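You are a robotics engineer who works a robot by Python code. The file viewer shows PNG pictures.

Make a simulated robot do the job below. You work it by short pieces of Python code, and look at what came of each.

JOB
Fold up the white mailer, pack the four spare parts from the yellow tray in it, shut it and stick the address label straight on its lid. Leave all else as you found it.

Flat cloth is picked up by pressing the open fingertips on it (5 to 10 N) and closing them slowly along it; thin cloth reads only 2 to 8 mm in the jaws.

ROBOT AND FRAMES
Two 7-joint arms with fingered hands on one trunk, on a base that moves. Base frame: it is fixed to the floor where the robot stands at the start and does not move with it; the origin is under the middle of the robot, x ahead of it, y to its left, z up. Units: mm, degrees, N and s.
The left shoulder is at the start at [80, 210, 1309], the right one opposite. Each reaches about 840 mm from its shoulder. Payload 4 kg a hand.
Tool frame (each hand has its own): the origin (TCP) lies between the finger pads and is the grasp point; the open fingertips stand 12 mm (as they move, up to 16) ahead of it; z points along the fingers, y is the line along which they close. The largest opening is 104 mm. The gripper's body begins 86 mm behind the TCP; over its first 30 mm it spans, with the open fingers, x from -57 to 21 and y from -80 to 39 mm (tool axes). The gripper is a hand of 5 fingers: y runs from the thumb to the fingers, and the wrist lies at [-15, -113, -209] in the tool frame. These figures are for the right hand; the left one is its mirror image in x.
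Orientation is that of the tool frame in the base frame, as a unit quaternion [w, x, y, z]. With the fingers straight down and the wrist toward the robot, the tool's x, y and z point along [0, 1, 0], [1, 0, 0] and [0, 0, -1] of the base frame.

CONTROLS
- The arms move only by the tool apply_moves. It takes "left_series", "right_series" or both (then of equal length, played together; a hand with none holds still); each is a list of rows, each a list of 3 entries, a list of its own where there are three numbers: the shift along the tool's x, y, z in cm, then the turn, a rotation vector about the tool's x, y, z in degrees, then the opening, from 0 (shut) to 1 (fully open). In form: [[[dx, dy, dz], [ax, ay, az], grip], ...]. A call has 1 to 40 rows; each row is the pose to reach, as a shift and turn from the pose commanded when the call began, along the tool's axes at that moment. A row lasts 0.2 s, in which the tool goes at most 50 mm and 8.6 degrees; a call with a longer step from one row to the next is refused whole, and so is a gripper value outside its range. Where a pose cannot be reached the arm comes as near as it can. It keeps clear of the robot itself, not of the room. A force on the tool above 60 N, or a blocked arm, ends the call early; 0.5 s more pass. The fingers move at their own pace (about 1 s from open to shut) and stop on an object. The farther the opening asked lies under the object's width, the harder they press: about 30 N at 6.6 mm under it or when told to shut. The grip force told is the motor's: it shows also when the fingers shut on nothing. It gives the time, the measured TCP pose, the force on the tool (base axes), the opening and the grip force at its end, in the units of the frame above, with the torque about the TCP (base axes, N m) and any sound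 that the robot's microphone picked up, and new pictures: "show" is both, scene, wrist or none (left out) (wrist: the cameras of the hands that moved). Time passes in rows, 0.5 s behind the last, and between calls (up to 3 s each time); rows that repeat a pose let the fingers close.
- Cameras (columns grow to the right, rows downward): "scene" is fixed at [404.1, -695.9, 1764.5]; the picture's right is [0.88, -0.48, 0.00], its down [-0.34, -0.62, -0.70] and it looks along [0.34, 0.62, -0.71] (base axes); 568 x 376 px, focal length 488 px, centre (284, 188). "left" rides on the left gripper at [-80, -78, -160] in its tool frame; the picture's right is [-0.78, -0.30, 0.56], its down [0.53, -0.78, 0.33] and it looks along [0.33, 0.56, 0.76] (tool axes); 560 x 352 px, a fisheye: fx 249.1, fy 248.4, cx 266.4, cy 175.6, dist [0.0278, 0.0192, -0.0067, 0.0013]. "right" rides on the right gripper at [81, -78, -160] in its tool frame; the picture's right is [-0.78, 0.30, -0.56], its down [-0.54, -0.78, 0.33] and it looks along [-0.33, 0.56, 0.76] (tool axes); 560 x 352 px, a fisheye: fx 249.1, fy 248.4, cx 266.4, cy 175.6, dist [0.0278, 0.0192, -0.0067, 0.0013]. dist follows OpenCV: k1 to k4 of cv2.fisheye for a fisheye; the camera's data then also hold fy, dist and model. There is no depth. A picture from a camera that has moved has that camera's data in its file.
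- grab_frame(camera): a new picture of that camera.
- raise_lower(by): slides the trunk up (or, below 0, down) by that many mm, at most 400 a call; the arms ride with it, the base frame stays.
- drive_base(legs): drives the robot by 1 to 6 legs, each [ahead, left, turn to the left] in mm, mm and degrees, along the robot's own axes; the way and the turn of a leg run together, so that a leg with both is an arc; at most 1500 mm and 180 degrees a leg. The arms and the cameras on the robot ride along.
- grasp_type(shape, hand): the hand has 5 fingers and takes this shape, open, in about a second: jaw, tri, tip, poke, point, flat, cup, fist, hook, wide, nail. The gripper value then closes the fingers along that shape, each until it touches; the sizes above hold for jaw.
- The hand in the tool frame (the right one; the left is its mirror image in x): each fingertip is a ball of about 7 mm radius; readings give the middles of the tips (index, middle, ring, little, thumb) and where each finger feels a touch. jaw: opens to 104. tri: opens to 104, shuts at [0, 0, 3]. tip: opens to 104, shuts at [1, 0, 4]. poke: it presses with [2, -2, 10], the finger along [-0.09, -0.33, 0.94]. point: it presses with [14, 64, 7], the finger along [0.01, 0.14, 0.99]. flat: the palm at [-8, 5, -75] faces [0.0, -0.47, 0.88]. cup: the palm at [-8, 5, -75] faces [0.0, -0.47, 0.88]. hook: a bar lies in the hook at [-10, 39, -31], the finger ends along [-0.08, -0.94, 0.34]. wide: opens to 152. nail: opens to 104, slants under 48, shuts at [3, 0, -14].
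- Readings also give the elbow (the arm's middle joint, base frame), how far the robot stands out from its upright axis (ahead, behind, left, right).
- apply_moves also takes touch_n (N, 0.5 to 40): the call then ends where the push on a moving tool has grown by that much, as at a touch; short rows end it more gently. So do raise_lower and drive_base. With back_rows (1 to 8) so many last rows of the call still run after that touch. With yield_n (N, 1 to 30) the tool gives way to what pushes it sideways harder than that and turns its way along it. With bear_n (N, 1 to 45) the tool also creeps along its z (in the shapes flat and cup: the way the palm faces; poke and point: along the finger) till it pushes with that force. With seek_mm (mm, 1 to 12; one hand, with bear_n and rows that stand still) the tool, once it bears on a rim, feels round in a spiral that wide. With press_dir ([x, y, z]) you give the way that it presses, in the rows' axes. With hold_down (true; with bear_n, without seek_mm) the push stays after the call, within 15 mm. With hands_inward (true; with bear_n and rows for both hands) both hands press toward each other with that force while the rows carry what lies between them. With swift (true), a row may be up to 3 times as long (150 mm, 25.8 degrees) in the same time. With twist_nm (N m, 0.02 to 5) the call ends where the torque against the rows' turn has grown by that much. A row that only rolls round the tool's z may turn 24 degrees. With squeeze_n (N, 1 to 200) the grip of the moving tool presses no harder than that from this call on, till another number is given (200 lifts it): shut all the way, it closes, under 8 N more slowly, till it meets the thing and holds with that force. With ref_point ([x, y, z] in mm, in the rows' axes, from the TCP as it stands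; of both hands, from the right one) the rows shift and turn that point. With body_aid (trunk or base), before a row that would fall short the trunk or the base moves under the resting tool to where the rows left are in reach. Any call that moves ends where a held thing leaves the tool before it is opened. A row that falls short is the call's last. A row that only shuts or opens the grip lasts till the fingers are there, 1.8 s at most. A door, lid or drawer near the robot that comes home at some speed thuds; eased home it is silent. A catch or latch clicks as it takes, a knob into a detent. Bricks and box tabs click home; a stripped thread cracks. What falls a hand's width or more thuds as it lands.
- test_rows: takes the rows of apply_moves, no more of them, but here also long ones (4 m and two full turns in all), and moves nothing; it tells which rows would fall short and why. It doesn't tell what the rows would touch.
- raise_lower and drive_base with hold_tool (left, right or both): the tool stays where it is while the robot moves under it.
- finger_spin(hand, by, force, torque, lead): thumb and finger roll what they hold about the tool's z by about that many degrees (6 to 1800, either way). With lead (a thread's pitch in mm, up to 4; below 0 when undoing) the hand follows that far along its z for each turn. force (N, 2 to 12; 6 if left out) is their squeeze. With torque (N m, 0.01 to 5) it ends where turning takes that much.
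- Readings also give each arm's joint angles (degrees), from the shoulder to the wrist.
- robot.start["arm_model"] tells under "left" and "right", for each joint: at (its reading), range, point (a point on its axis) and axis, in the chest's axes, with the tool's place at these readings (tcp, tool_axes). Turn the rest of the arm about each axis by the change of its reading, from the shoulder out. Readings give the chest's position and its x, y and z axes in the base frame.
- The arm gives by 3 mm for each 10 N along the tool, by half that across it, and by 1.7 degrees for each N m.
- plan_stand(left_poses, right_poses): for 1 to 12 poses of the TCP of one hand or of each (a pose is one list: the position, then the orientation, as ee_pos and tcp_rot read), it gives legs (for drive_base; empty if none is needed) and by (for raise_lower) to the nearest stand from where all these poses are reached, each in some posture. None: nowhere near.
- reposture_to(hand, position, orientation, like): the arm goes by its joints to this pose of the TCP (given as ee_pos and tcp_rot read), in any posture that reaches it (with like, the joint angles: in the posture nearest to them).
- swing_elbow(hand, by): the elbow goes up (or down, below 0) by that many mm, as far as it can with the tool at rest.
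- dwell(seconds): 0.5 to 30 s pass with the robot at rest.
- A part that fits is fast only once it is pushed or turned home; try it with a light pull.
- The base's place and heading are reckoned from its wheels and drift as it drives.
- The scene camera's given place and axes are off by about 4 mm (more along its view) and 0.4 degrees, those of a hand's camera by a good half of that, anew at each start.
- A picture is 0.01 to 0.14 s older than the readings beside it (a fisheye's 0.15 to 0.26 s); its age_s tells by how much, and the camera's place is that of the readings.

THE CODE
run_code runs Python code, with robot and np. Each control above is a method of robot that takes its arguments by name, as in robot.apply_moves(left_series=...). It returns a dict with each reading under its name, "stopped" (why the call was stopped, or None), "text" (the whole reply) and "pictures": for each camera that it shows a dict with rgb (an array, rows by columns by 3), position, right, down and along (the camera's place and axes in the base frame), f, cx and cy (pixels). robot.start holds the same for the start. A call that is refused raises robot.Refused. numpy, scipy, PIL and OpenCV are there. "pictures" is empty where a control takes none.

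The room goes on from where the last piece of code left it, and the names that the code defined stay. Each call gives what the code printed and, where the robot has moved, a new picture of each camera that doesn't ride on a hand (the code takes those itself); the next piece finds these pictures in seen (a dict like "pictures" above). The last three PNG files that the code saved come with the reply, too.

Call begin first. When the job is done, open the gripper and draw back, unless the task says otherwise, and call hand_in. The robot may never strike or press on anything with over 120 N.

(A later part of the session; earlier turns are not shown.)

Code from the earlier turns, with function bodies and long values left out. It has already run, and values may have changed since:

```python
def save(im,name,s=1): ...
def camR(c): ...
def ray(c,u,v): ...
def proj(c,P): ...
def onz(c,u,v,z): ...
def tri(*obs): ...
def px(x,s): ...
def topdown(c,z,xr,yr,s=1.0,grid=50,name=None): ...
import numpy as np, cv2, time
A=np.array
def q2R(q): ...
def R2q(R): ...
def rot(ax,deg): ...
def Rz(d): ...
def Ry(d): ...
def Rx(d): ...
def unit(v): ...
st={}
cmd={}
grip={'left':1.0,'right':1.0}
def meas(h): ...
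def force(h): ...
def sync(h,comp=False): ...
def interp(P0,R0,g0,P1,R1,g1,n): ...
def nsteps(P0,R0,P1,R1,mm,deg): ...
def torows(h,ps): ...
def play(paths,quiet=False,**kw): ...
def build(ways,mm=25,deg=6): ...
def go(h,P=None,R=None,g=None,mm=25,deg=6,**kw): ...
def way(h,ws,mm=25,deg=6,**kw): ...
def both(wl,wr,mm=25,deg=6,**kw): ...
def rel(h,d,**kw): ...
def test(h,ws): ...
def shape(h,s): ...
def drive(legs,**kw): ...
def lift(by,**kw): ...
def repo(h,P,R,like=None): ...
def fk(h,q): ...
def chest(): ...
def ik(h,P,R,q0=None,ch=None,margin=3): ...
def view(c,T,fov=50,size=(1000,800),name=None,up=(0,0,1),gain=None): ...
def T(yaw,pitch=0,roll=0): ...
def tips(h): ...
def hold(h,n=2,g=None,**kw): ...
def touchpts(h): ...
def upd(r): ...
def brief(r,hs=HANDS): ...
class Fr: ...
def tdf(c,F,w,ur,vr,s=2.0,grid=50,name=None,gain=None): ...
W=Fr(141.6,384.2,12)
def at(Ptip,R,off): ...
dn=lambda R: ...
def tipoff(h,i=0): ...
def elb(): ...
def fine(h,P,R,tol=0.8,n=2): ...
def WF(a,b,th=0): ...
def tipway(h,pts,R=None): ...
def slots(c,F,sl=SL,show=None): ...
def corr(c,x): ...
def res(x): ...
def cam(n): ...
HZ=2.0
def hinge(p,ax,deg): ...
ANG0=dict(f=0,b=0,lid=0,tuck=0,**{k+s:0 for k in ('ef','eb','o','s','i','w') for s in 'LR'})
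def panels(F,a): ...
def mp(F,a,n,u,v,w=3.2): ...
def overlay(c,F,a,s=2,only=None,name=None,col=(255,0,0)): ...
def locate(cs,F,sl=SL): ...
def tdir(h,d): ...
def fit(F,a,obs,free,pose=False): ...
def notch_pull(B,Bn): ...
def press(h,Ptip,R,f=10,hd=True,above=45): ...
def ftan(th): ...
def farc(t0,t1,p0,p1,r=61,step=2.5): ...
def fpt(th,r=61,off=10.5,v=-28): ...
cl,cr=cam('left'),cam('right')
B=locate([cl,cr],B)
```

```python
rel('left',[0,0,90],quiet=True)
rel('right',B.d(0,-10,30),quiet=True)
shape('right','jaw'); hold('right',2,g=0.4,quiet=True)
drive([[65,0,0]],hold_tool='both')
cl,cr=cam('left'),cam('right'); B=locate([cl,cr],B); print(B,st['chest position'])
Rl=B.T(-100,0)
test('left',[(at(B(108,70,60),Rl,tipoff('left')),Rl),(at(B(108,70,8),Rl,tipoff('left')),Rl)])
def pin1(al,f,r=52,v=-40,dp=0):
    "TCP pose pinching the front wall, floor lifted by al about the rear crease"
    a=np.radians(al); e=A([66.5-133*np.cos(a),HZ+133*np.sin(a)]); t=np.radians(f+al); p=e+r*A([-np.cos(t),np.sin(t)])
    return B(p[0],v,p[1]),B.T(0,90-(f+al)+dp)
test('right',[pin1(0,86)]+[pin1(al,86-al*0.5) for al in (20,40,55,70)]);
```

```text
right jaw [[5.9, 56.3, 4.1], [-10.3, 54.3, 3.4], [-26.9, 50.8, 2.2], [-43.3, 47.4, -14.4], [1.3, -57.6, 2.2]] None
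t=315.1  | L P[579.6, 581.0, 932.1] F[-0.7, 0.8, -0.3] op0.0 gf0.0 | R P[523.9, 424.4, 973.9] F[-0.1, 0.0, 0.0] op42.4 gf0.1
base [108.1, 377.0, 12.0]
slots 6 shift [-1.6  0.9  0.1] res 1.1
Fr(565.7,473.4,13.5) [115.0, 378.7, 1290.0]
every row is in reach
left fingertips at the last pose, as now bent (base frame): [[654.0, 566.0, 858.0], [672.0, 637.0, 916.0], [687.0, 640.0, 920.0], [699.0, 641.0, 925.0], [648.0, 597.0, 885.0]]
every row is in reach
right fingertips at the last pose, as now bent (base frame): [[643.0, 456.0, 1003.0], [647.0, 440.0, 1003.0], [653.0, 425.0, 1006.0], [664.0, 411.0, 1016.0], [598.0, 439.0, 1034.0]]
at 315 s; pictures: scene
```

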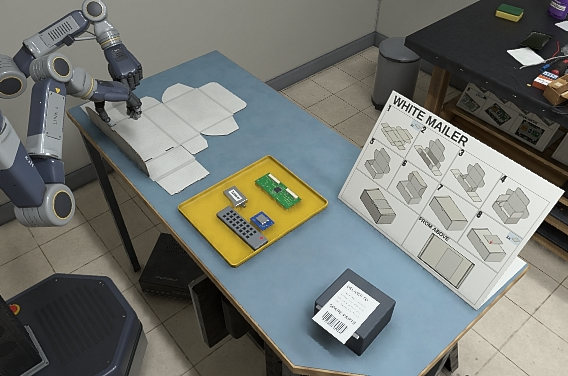

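```python
press('left',B(106,70,3.5),B.T(-100,0),20,above=60)
P,R=pin1(0,85); fine('right',P+A([0,0,45]),R)
go('right',P,R,mm=6,touch_n=4)
hold('right',3,g=0.0,squeeze_n=15)
def pinarc(a0,a1,fa=lambda al:85-al*0.5,step=2):
    n=int(np.ceil(abs(a1-a0)/step)); ps=[(*pin1(al,fa(al)),grip['right']) for al in np.linspace(a0,a1,n+1)[1:]]
    r_=play({'right':ps+[ps[-1]]*3},quiet=True); print(a1,B.R.T@A(r_['right_mean force']),r_['right_ft_torque'],'L',B.R.T@A(r_['left_mean force']),r_['right_opening'])
pinarc(0,15); pinarc(15,35)
cl,cr=cam('left'),cam('right')
save(np.vstack([cl['rgb'],cr['rgb']]),'l2.png',2)
```

```text
t=320.1 STOP:stopped in row 7 (left hand): the force on the tool changed by as much as was asked; the commanded pose now li | L P[663.9, 631.5, 858.3] F[0.3, -0.7, 1.7] op0.0 gf0.0 touch[[654.3, 567.1, 852.5], None, None, None, None]
t=321.6  | L P[662.8, 631.4, 853.0] F[-0.7, 6.0, 18.3] op0.0 gf0.0 touch[[650.5, 561.6, 851.9], None, None, None, None]
    left_mean force: [-0.1, 5.12, 13.19]
    left_still pressing with: 20
    right_mean force: [0.13, -0.18, -0.15]
t=325.9  | R P[506.4, 416.3, 902.8] F[0.3, 0.4, 0.7] op42.5 gf0.0
    left_still pressing with: 20
t=328.4  | R P[506.6, 416.2, 902.8] F[1.0, 0.2, 0.3] op0.0 gf15.1 touch[[504.0, 421.2, 899.1], [507.8, 406.3, 898.5], [510.1, 388.9, 901.3], None, [502.2, 415.1, 899.3]]
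    left_mean force: [-1.6, 2.41, 19.9]
    left_still pressing with: 20
    right_mean force: [0.3, 0.11, -0.04]
15 [ 1.1 -0.6 -2. ] [0.03, -0.02, 0.14] L [-1.2  2.8 20.2] 0.0
35 [ 1.1  0.2 -4.1] [0.03, -0.05, 0.13] L [-1.5  3.4 20.5] 0.0
at 334 s; pictures: scene, l2.png
```

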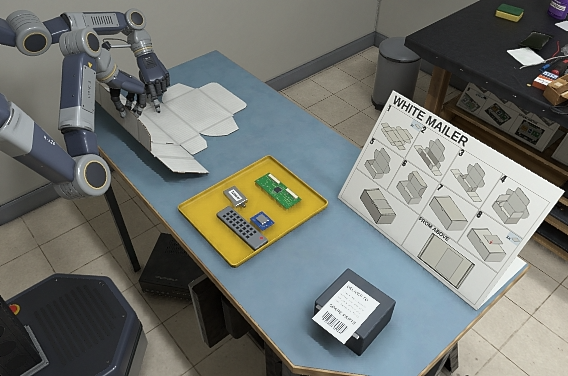

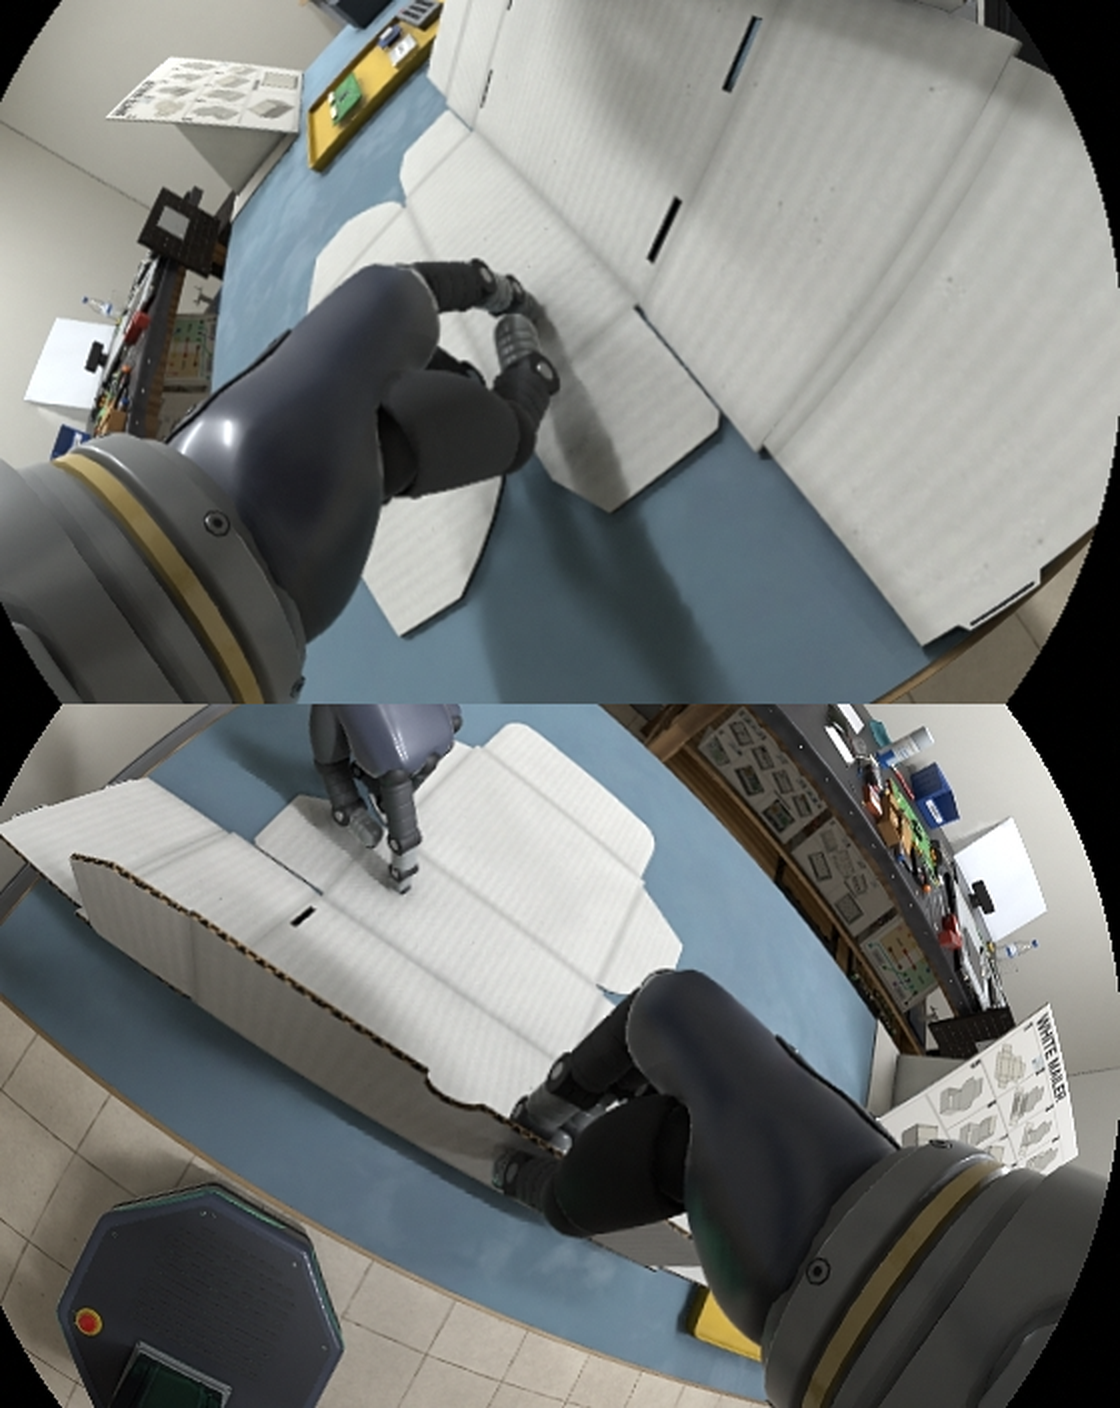

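```python
pinarc(35,52); pinarc(52,62); pinarc(62,70)
cl,cr=cam('left'),cam('right')
save(np.vstack([cl['rgb'],cr['rgb']]),'l2.png',2); print(B.inv(cl['position']),st['right_joint angles'])
```

```text
52 [ 0.1  1.8 -4.3] [0.08, -0.02, 0.1] L [-2.3  2.9 20.6] 0.0
62 [-0.7  0.1 -3.7] [0.07, 0.02, 0.12] L [-2.1  2.7 20.9] 0.0
70 [-0.8 -0.5 -3.7] [0.08, 0.08, 0.16] L [-1.8  2.6 20.6] 0.0
[ 67.5 228.2 162.5] [0.8, 55.7, -36.1, 71.4, 28.7, -110.9, 34.9]
at 340 s; pictures: scene, l2.png
```

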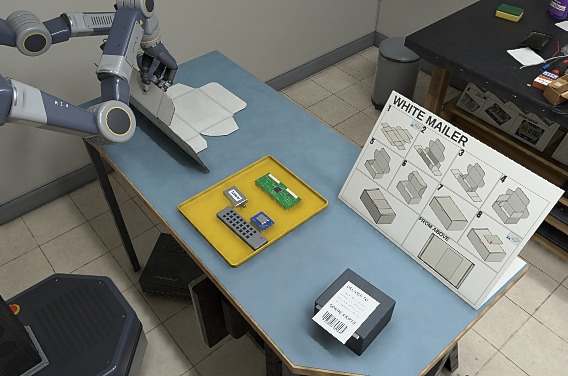

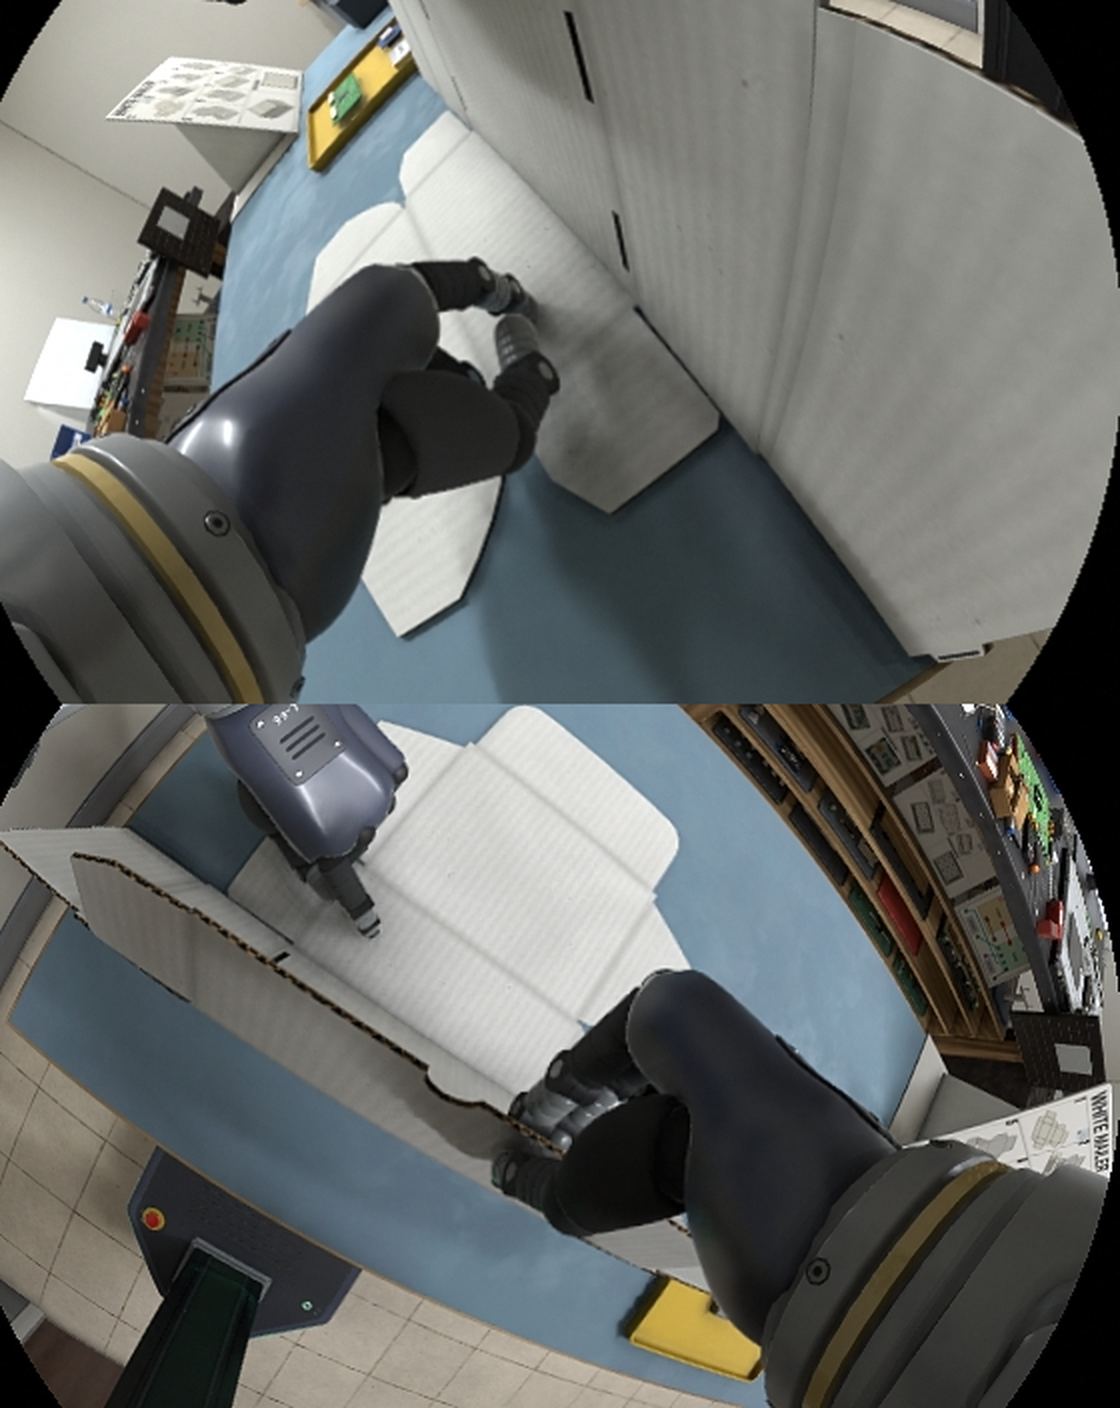

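```python
pinarc(70,76); pinarc(76,81); print(st['right_joint angles'])
cl,cr=cam('left'),cam('right')
save(np.vstack([cl['rgb'],cr['rgb']]),'l2.png',2)
pinarc(81,60); pinarc(60,48); pinarc(48,38)
```

```text
76 [-1.2 -2.1 -3.4] [0.1, 0.04, 0.13] L [-1.6  3.6 20.4] 0.0
81 [-1.5 -2.1 -3.6] [0.16, 0.06, 0.18] L [-2.   2.5 20.3] 0.0
[-2.5, 63.0, -34.0, 55.6, 31.4, -109.0, 30.5]
60 [-0.7 -0.6 -0.7] [0.11, 0.05, 0.17] L [-1.1  3.1 20.6] 0.0
48 [-0.1 -1.6  0. ] [0.08, 0.0, 0.15] L [-1.4  2.5 20.6] 0.0
38 [-1.  -0.9  0.8] [0.05, 0.06, 0.19] L [-1.2  2.8 20.2] 0.0
at 349 s; pictures: scene, l2.png
```

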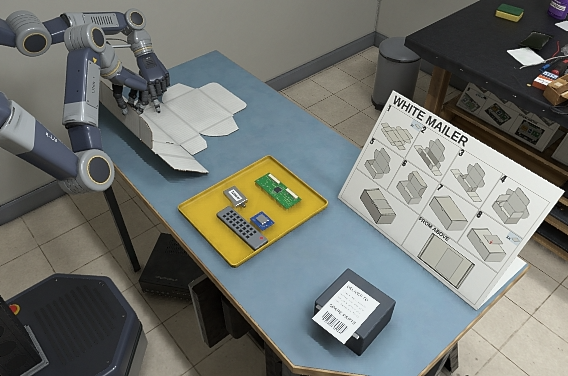

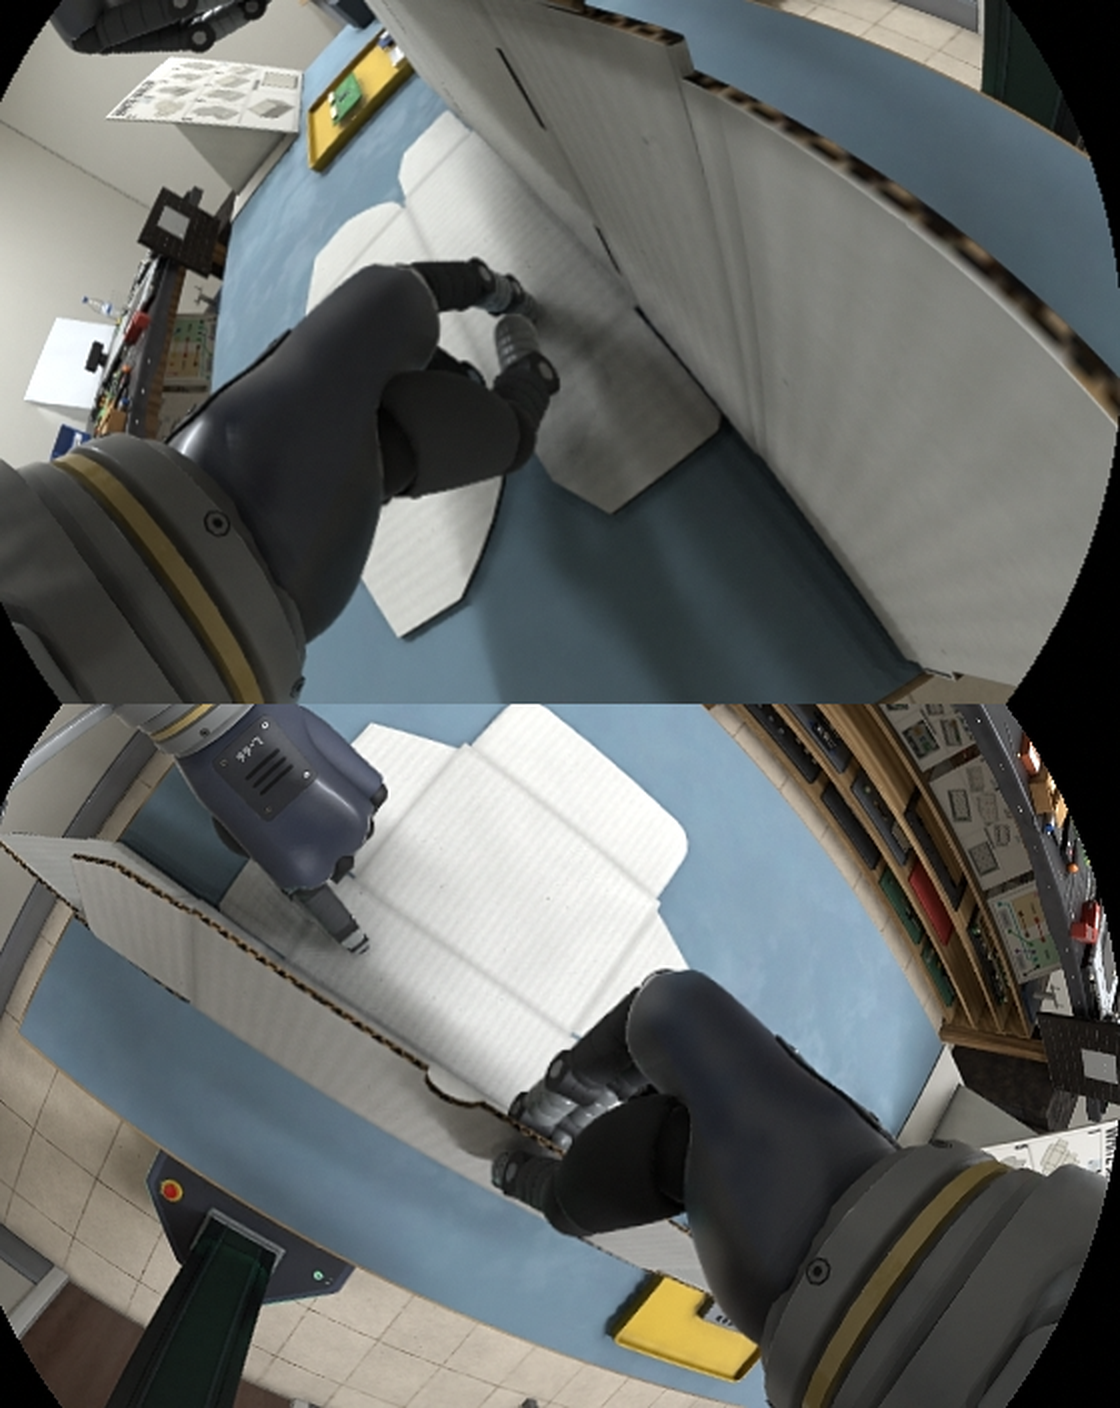

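```python
sync('left',True)
way('left',[(cmd['left'][0]+B.d(0,0,20),),(cmd['left'][0]+B.d(0,20,140),)],mm=10,quiet=True)
pinarc(38,20); pinarc(20,0)
cl,cr=cam('left'),cam('right'); B=locate([cl,cr],B)
save(np.vstack([overlay(cl,B,{'f':85,'b':35}),overlay(cr,B,{'f':85,'b':35})]),'l2.png')
```

```text
20 [-0.3 -0.1  0.4] [0.01, 0.0, 0.05] L [ 0. -0. -0.] 0.0
0 [-0.8  0.4  3.9] [0.01, -0.02, 0.03] L [-0.1  0.2 -0.1] 0.0
slots 2 shift [ 8.7 -0.8 -4.5] res 0.4
at 358 s; pictures: scene, l2.png
```

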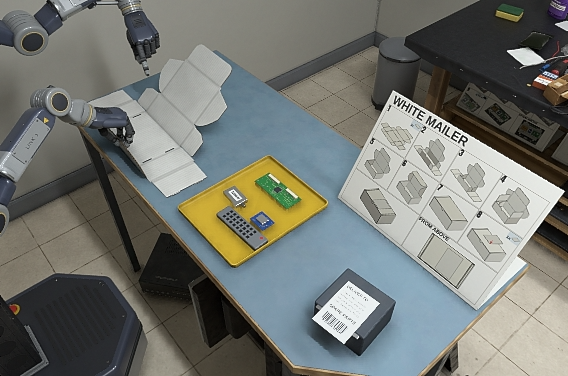

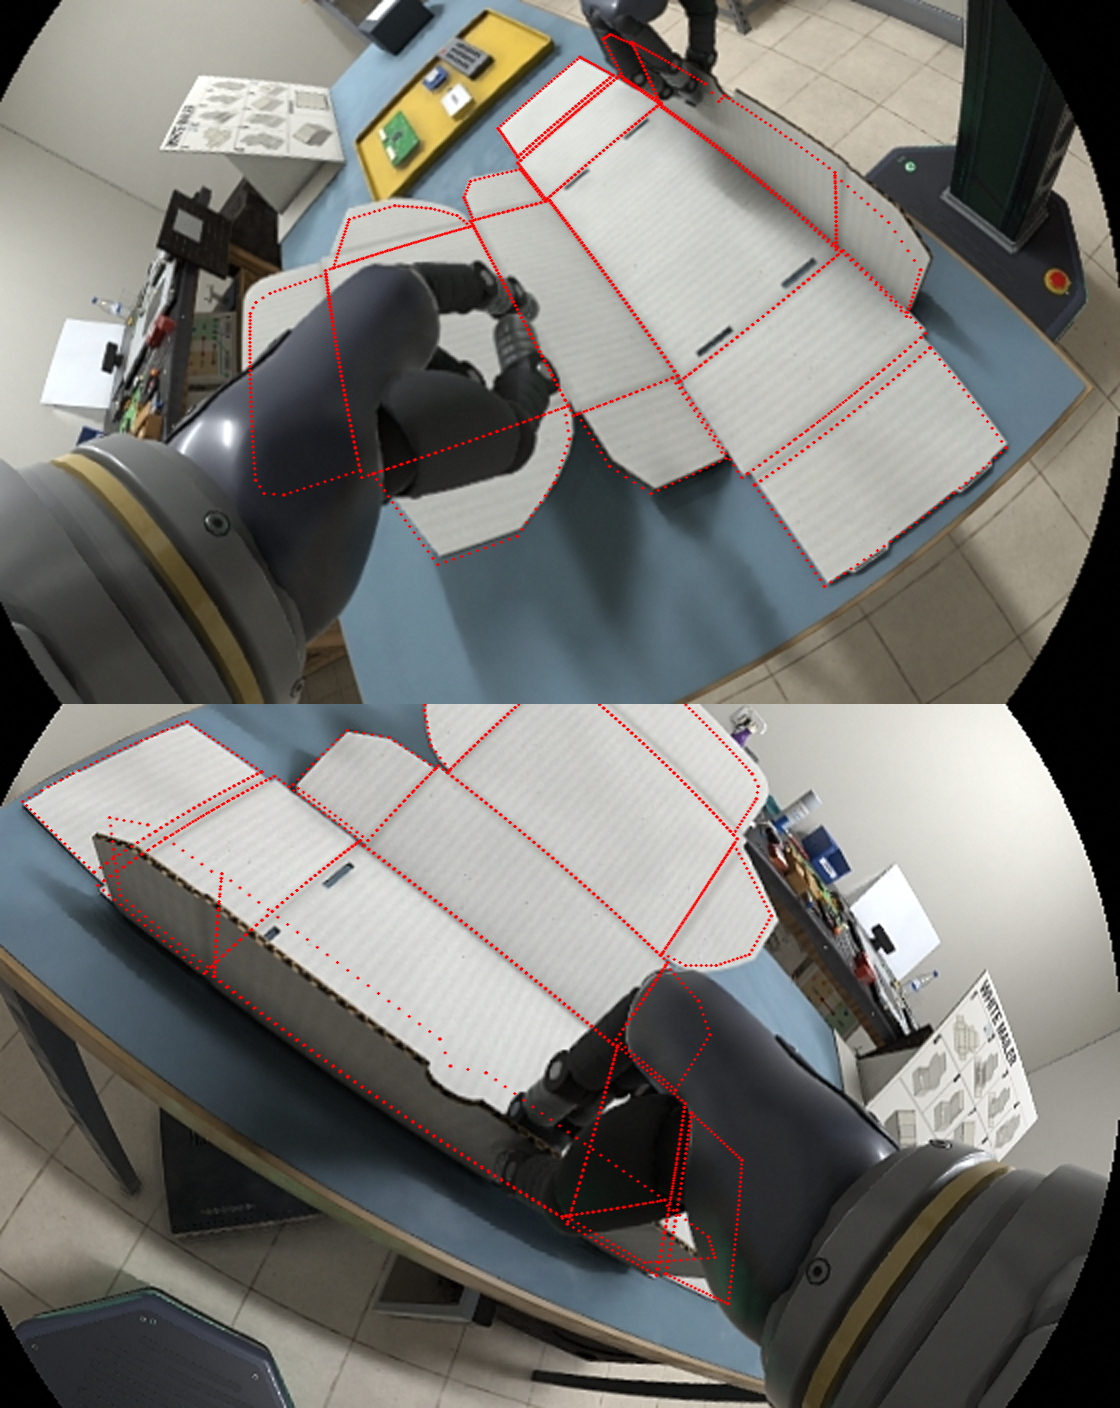

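```python
hold('right',2,g=0.4,quiet=True); rel('right',B.d(0,0,60),mm=10,quiet=True)
hold('right',2,squeeze_n=200,quiet=True)
go('right',B(-40,-220,170),B.T(20,10),quiet=True)
go('left',B(-10,130,130),B.T(-70,0),quiet=True)
drive([[45,0,0]],hold_tool='both')
cl,cr=cam('left'),cam('right'); B=locate([cl,cr],B); print(B,W.inv(B.o),W.inv(st['chest position']))
save(np.vstack([overlay(cl,B,{'f':78,'b':35,'lid':-3}),overlay(cr,B,{'f':78,'b':35,'lid':-3})]),'l2.png')
def lidpin(th,lid=0,s=66,v=-92,phi=15,n=0):
    t=np.radians(th); l=np.radians(th+lid); er=A([np.cos(l),0,np.sin(l)]); en=A([np.sin(l),0,-np.cos(l)])
    p=A([66.5,v,HZ])+74*A([np.cos(t),0,np.sin(t)])+s*er+n*en
    z=np.cos(np.radians(phi))*A([0,1,0])-np.sin(np.radians(phi))*er; R=np.array([np.cross(en,z),en,z]).T
    return B(*p),B.R@R
for th,lid,phi in [(35,-3,15),(35,-3,25),(60,0,25),(90,0,25),(110,-5,25),(135,-10,25),(135,-10,35)]:
    P,R=lidpin(th,lid,phi=phi); q,e,el=ik('right',P,R); print(th,phi,q.round(),round(e,1),'wrist',B.inv(P+R@A([-15,-113,-209])).round(),'elbow',W.inv(el).round())
```

```text
t=367.9  | L P[544.8, 598.1, 973.9] F[-0.3, -1.0, -0.5] op0.0 gf0.1 | R P[569.6, 253.7, 1018.2] F[-0.3, 0.0, -0.2] op42.6 gf0.1
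base [161.2, 388.9, 12.4]
slots 7 shift [-5.9  3.8  3. ] res 0.8
Fr(567.9,477.4,12.1) [436.3   2.6   0. ] [ 18.8   0.2 438.6]
35 15 [ 13.  47.  -8.  35.  58. -83.  44.] 0.0 wrist [ 157. -298.  196.] elbow [ 296. -255.  219.]
35 25 [ 10.  55.  -8.  25.  53. -86.  38.] 0.0 wrist [ 187. -288.  215.] elbow [ 326. -252.  250.]
60 25 [ 25.  31. -23.  71.  61. -78.  35.] 0.0 wrist [  76. -288.  244.] elbow [ 221. -274.  173.]
90 25 [ 43.   7. -31.  95.  67. -68.   6.] 0.0 wrist [ -47. -288.  217.] elbow [ 105. -230.  139.]
110 25 [ 60.  -8. -37.  99.  74. -71. -21.] 0.0 wrist [-104. -288.  178.] elbow [  58. -166.  144.]
135 25 [ 74. -21. -33.  92.  83. -87. -57.] 0.0 wrist [-159. -288.  105.] elbow [ 52. -95. 164.]
135 35 [ 72. -27. -30. 101.  77. -83. -61.] 0.0 wrist [-178. -272.  132.] elbow [ 40. -68. 179.]
at 368 s; pictures: scene, l2.png
```

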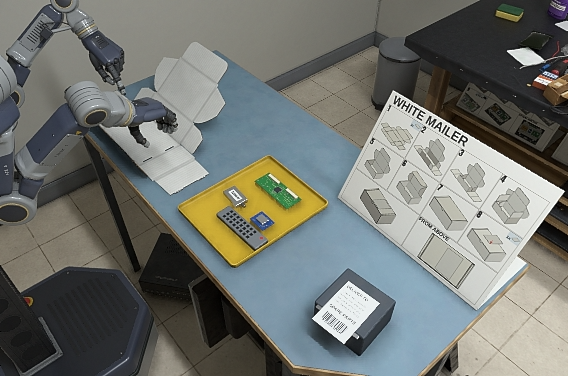

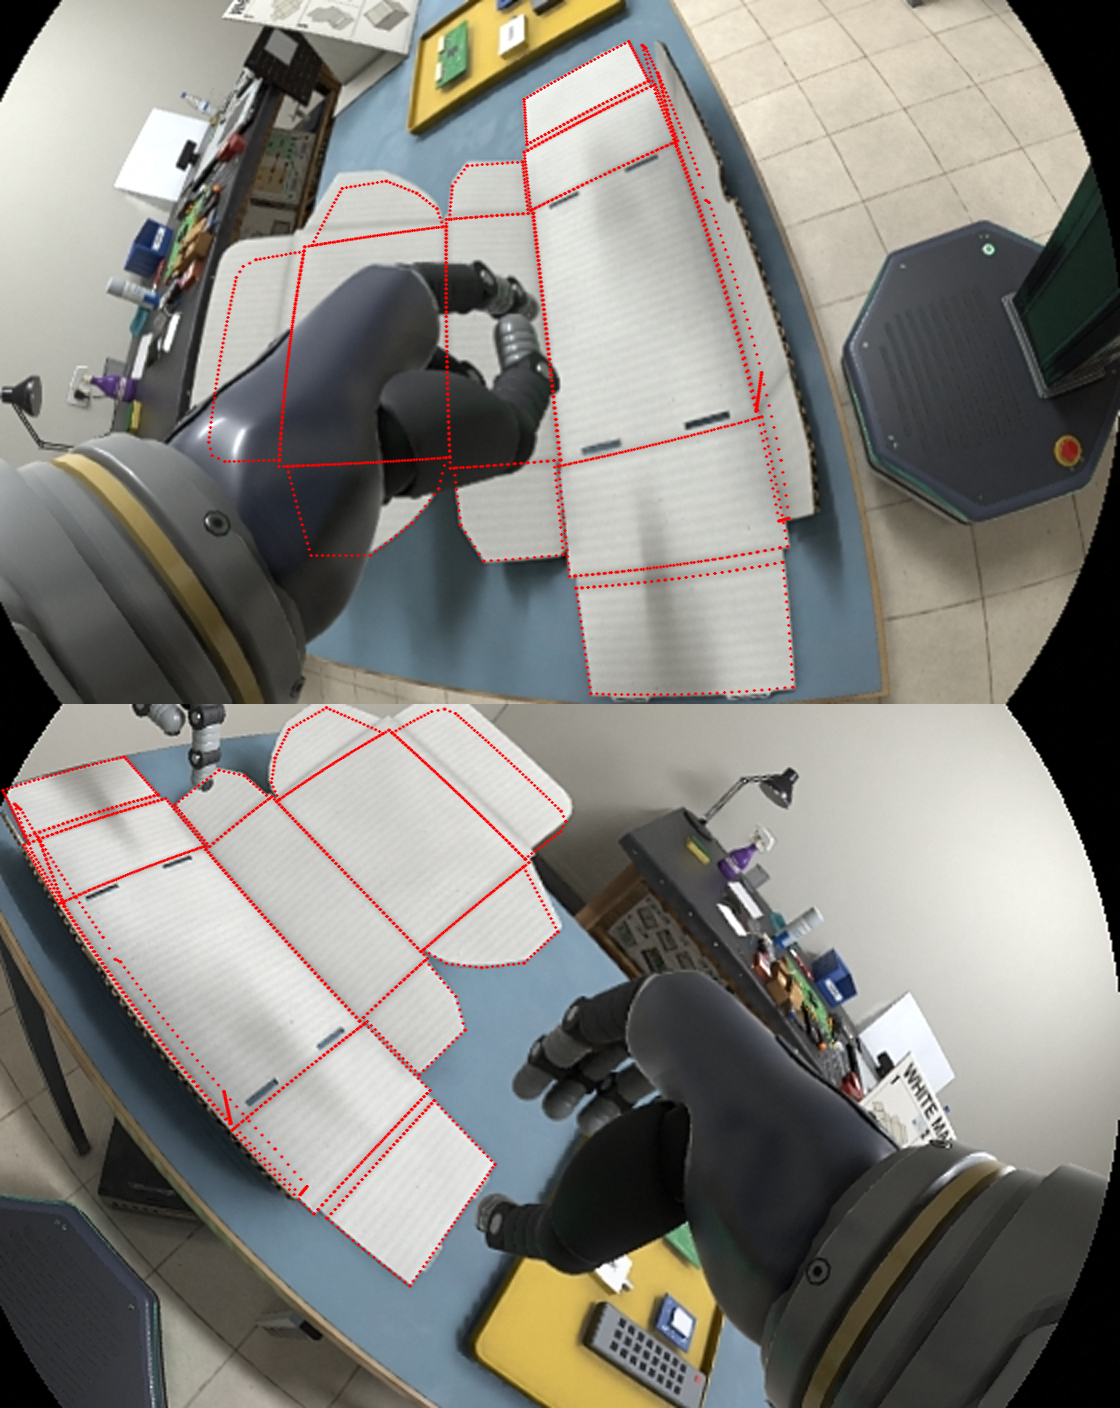

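```python
from scipy.ndimage import map_coordinates, gaussian_filter
def edgepts(F,a,names):
    ps=panels(F,a); out=[]
    for n in names:
        M,pts=ps[n]; P=pts@M[:3,:3].T+M[:3,3]
        for p0,p1 in zip(P,np.roll(P,-1,0)):
            k=max(2,int(np.linalg.norm(p1-p0)/4)); t=(np.arange(k)+.5)/k; out.append(np.stack([p0+t[:,None]*(p1-p0),np.tile(unit(p1-p0),(k,1))],1))
    return np.concatenate(out)
def prep(c):
    if '_g' not in c:
        g=c['rgb'][...,0].astype(float); c['_g']=(gaussian_filter(g,0.8,order=(0,1)),gaussian_filter(g,0.8,order=(1,0)))
    return c['_g']
def escore(cs,F,a,names):
    E=edgepts(F,a,names); s=0
    for c in cs:
        gx,gy=prep(c); p=proj(c,E[:,0]); d=proj(c,E[:,0]+E[:,1])-p; d/=np.linalg.norm(d,axis=1)[:,None]+1e-9
        g=np.abs(map_coordinates(gx,p.T[::-1],order=1)*d[:,1]-map_coordinates(gy,p.T[::-1],order=1)*d[:,0]); s+=np.sqrt(np.minimum(g,20)).sum()
    return s
KIDS={'f':['f','efL','efR'],'b':['b','ebL','ebR'],'lid':['lid','wL','wR'],'oL':['oL'],'oR':['oR']}
def efit(cs,F,a,keys,rng=20,step=1):
    a={**ANG0,**a}
    for k in keys:
        xs=np.arange(a[k]-rng,a[k]+rng+.01,step); sc=[escore(cs,F,{**a,k:x},KIDS.get(k,[k])) for x in xs]; a[k]=float(xs[int(np.argmax(sc))])
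    print({k:a[k] for k in keys}); return a
def show(cs,F,a,name='l2.png',only=None): save(np.vstack([overlay(c,F,a,only=only) for c in cs]),name)
a=efit([cl,cr],B,{'f':65,'b':35},['f','b','lid','tuck']); show([cl,cr],B,a)
th0,l0=a['b'],a['lid']
P,R=lidpin(th0,l0,phi=22)
sync('right'); test('right',[(P-R[:,2]*100,R),(P,R)]+[lidpin(t,l,phi=22) for t,l in [(55,0),(75,0),(95,0),(115,-4),(135,-8)]]);
```

```text
{'f': 68.0, 'b': 45.0, 'lid': -10.0, 'tuck': 5.0}
every row is in reach
right fingertips at the last pose, as now bent (base frame): [[580.0, 393.0, 978.0], [590.0, 389.0, 965.0], [602.0, 381.0, 954.0], [612.0, 366.0, 947.0], [540.0, 382.0, 939.0]]
at 368 s; pictures: scene, l2.png
```

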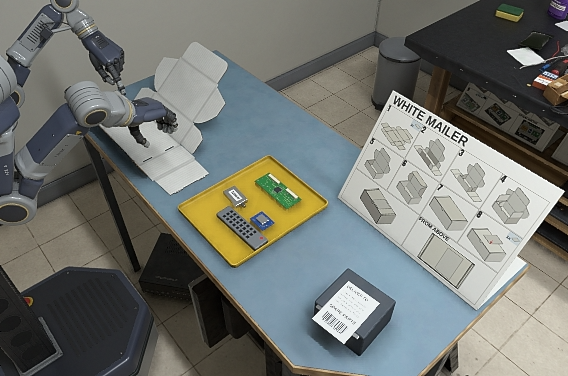

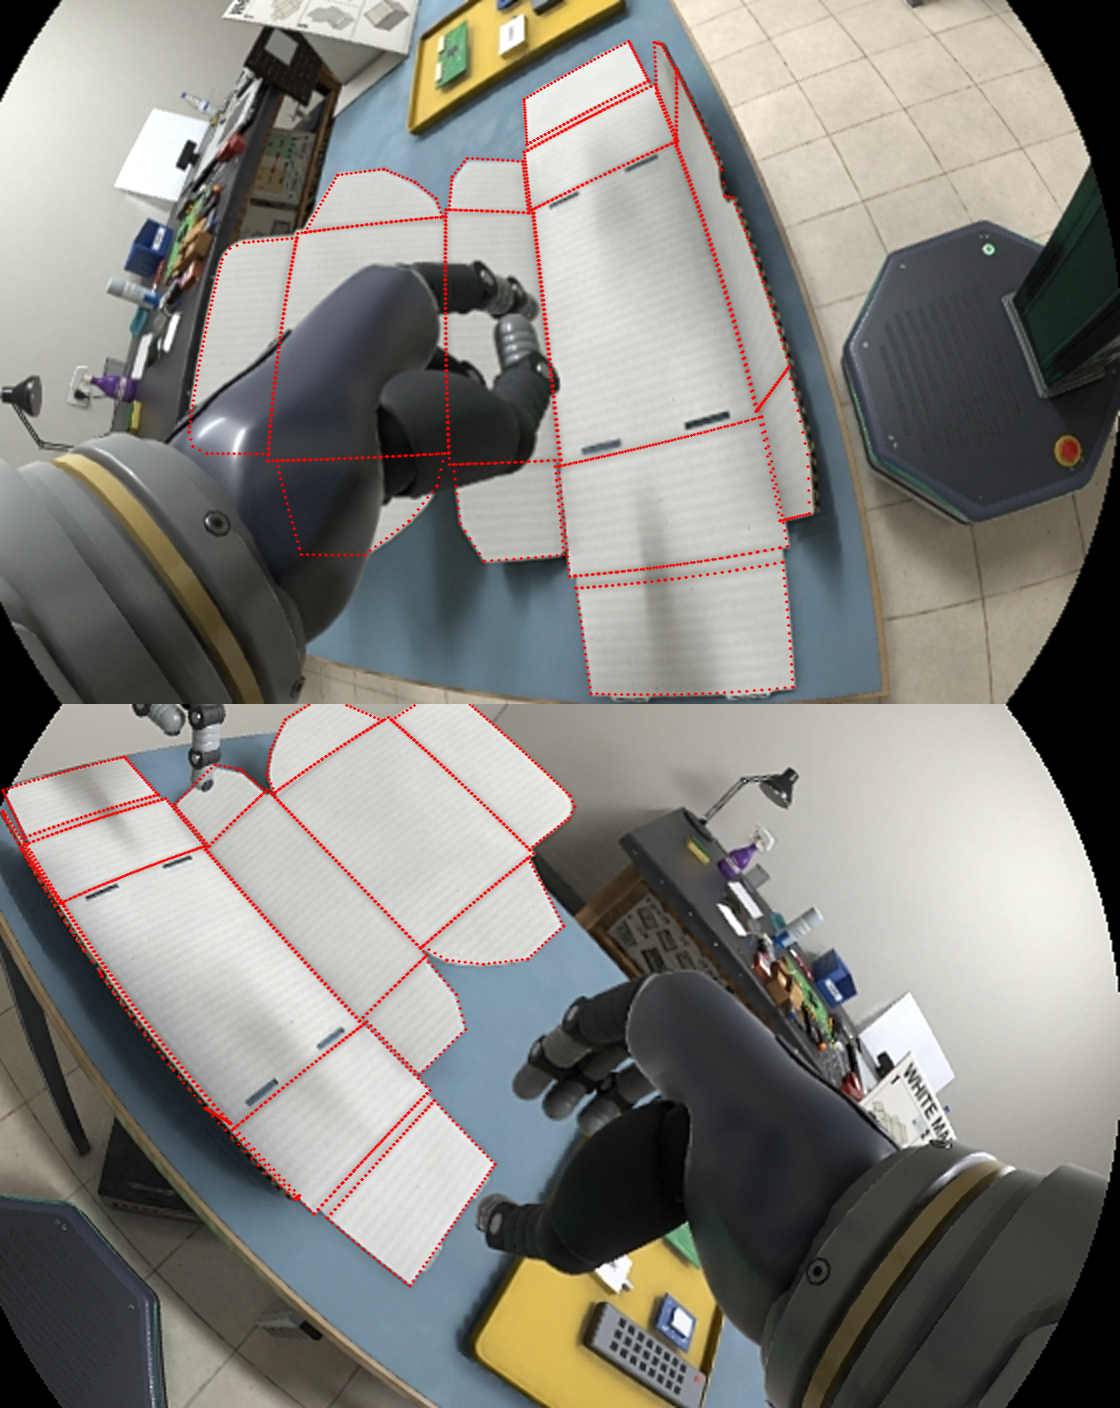

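```python
press('left',B(-10,55,3.5),B.T(-82,0),20,above=60)
th0,l0=43,-7
P,R=lidpin(th0,l0,phi=22)
sync('right')
way('right',[(B(60,-250,190),R),(P-R[:,2]*105,R)],mm=20,quiet=True)
fine('right',P-R[:,2]*100,R)
cl,cr=cam('left'),cam('right'); a=efit([cl,cr],B,a,['b','lid'],6); show([cl,cr],B,a); print(B.inv(tips('right')))
```

```text
t=372.9 STOP:stopped in row 7 (left hand): the force on the tool changed by as much as was asked; the commanded pose now li | L P[538.2, 593.5, 858.0] F[-0.2, 0.4, 2.2] op95.9 gf0.1 touch[[545.5, 529.6, 851.3], None, None, None, None]
t=374.4  | L P[540.7, 595.0, 855.2] F[-2.8, 4.7, 18.4] op0.0 gf0.0 touch[[548.2, 527.4, 853.7], None, None, None, None]
    left_mean force: [-1.96, 4.79, 13.83]
    left_still pressing with: 20
    right_mean force: [-0.05, -0.01, -0.08]
{'b': 41.0, 'lid': -4.0}
[[ 224.1 -178.1   91.6]
 [ 210.6 -184.3   84. ]
 [ 200.  -194.    74.3]
 [ 192.6 -210.3   67.7]
 [ 186.1 -180.7  134.7]]
at 381 s; pictures: scene, l2.png
```

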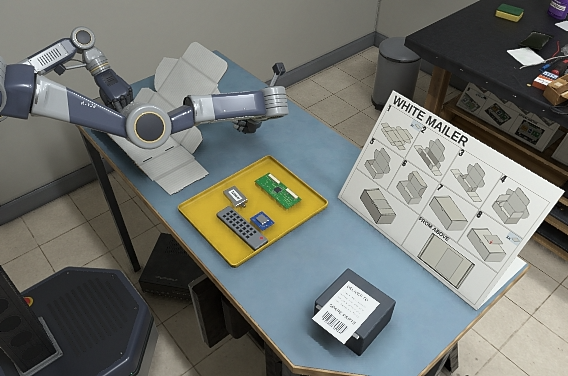

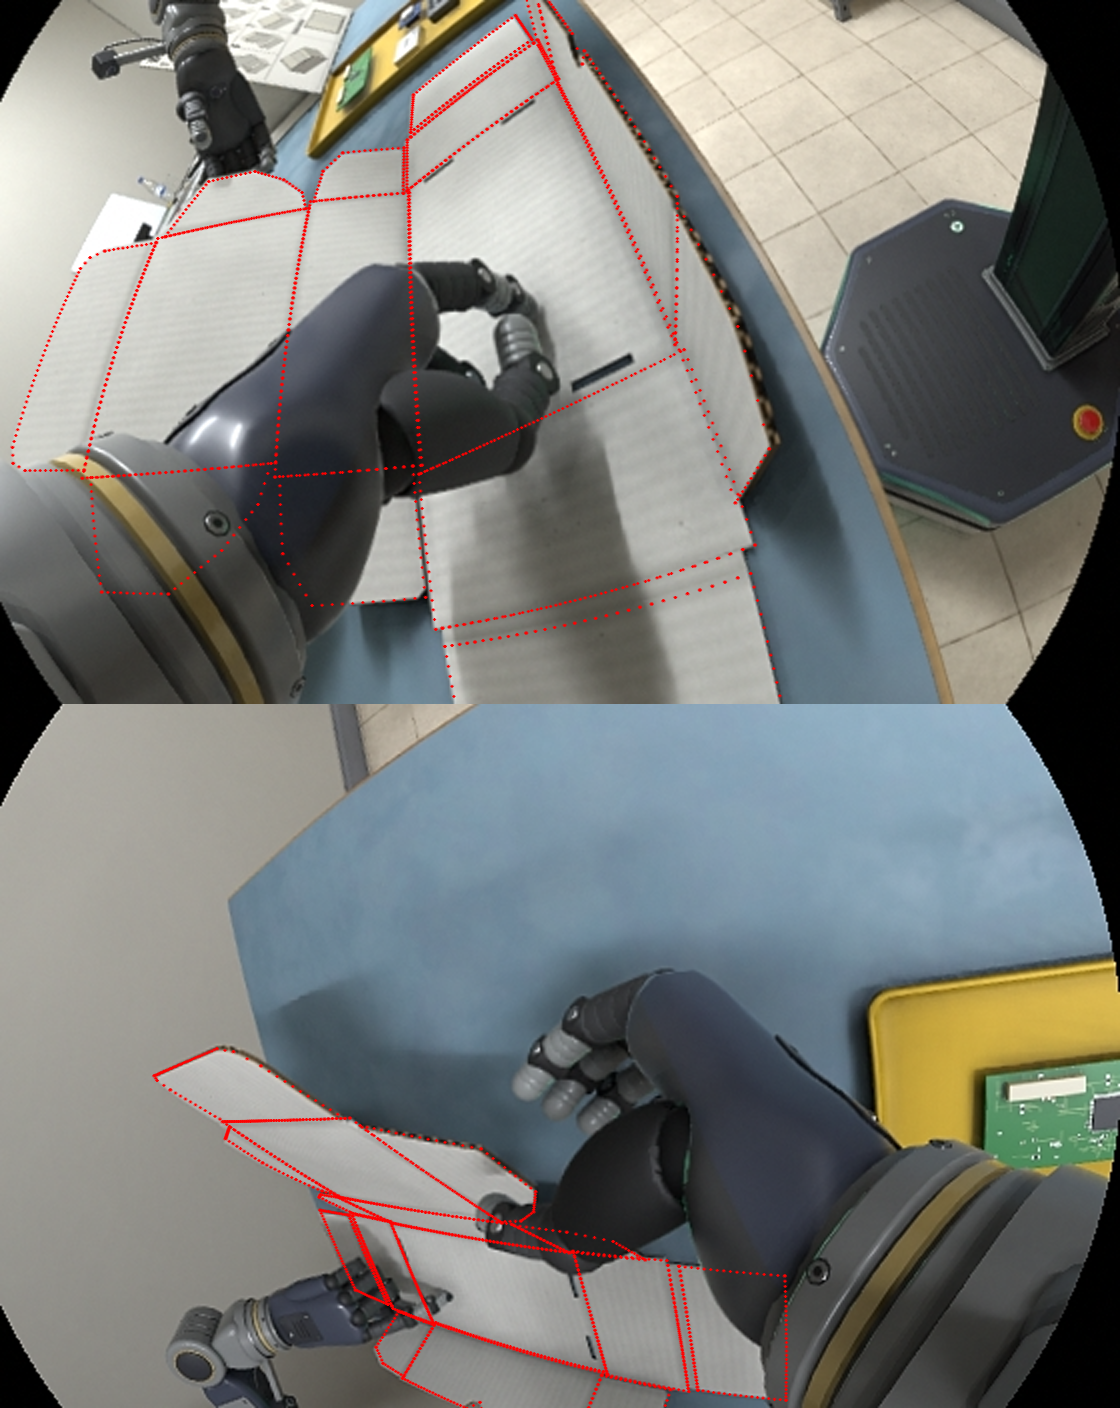

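```python
th0,l0=41,-4
P,R=lidpin(th0,l0,v=-94,phi=22)
r=go('right',P,R,mm=5,touch_n=3)
hold('right',3,g=0.0,squeeze_n=15)
def lidarc(t0,t1,l0,l1,step=2):
    n=int(np.ceil(max(abs(t1-t0),abs(l1-l0))/step)); ps=[(*lidpin(t,l,v=-94,phi=22),grip['right']) for t,l in zip(np.linspace(t0,t1,n+1)[1:],np.linspace(l0,l1,n+1)[1:])]
    r_=play({'right':ps+[ps[-1]]*3},quiet=True); print(t1,B.R.T@A(r_['right_mean force']),r_['right_ft_torque'],'L',B.R.T@A(r_['left_mean force']),B.inv(meas('right')[0])-B.inv(ps[-1][0]))
lidarc(41,60,-4,-4); lidarc(60,78,-4,-4); lidarc(78,92,-4,-6)
cl,cr=cam('left'),cam('right'); B=locate([cl,cr],B); a=efit([cl,cr],B,{**a,'b':90,'lid':-5},['b','lid'],12); show([cl,cr],B,a)
```

```text
t=385.8  | R P[758.9, 422.4, 939.0] F[0.9, -0.2, 0.0] op42.6 gf0.0
    left_still pressing with: 20
t=388.2  | R P[759.2, 422.8, 939.2] F[0.8, 1.3, -0.6] op0.5 gf15.3 touch[[758.8, 429.0, 942.6], [749.8, 419.5, 933.4], [740.8, 409.2, 924.5], [736.5, 390.5, 919.3], [756.1, 425.1, 941.7]]
    left_mean force: [-2.77, 3.11, 19.23]
    left_still pressing with: 20
    right_mean force: [0.1, 0.17, -0.04]
60 [ 0.4 -2.3 -1. ] [0.01, -0.05, 0.01] L [-2.2  3.7 20.3] [ 1.5  0.4 -1.6]
78 [ 1.1 -0.8 -3.9] [0.07, -0.09, 0.03] L [-2.2  2.9 19.2] [ 1.7  1.1 -0.3]
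92 [ 1.9 -2.1 -4.1] [0.02, -0.14, 0.01] L [-2.4  3.3 19.9] [ 1.8  0.4 -1.6]
slots 5 shift [ 0.9 -1.1  0.3] res 1.2
{'b': 102.0, 'lid': 2.0}
at 396 s; pictures: scene, l2.png
```

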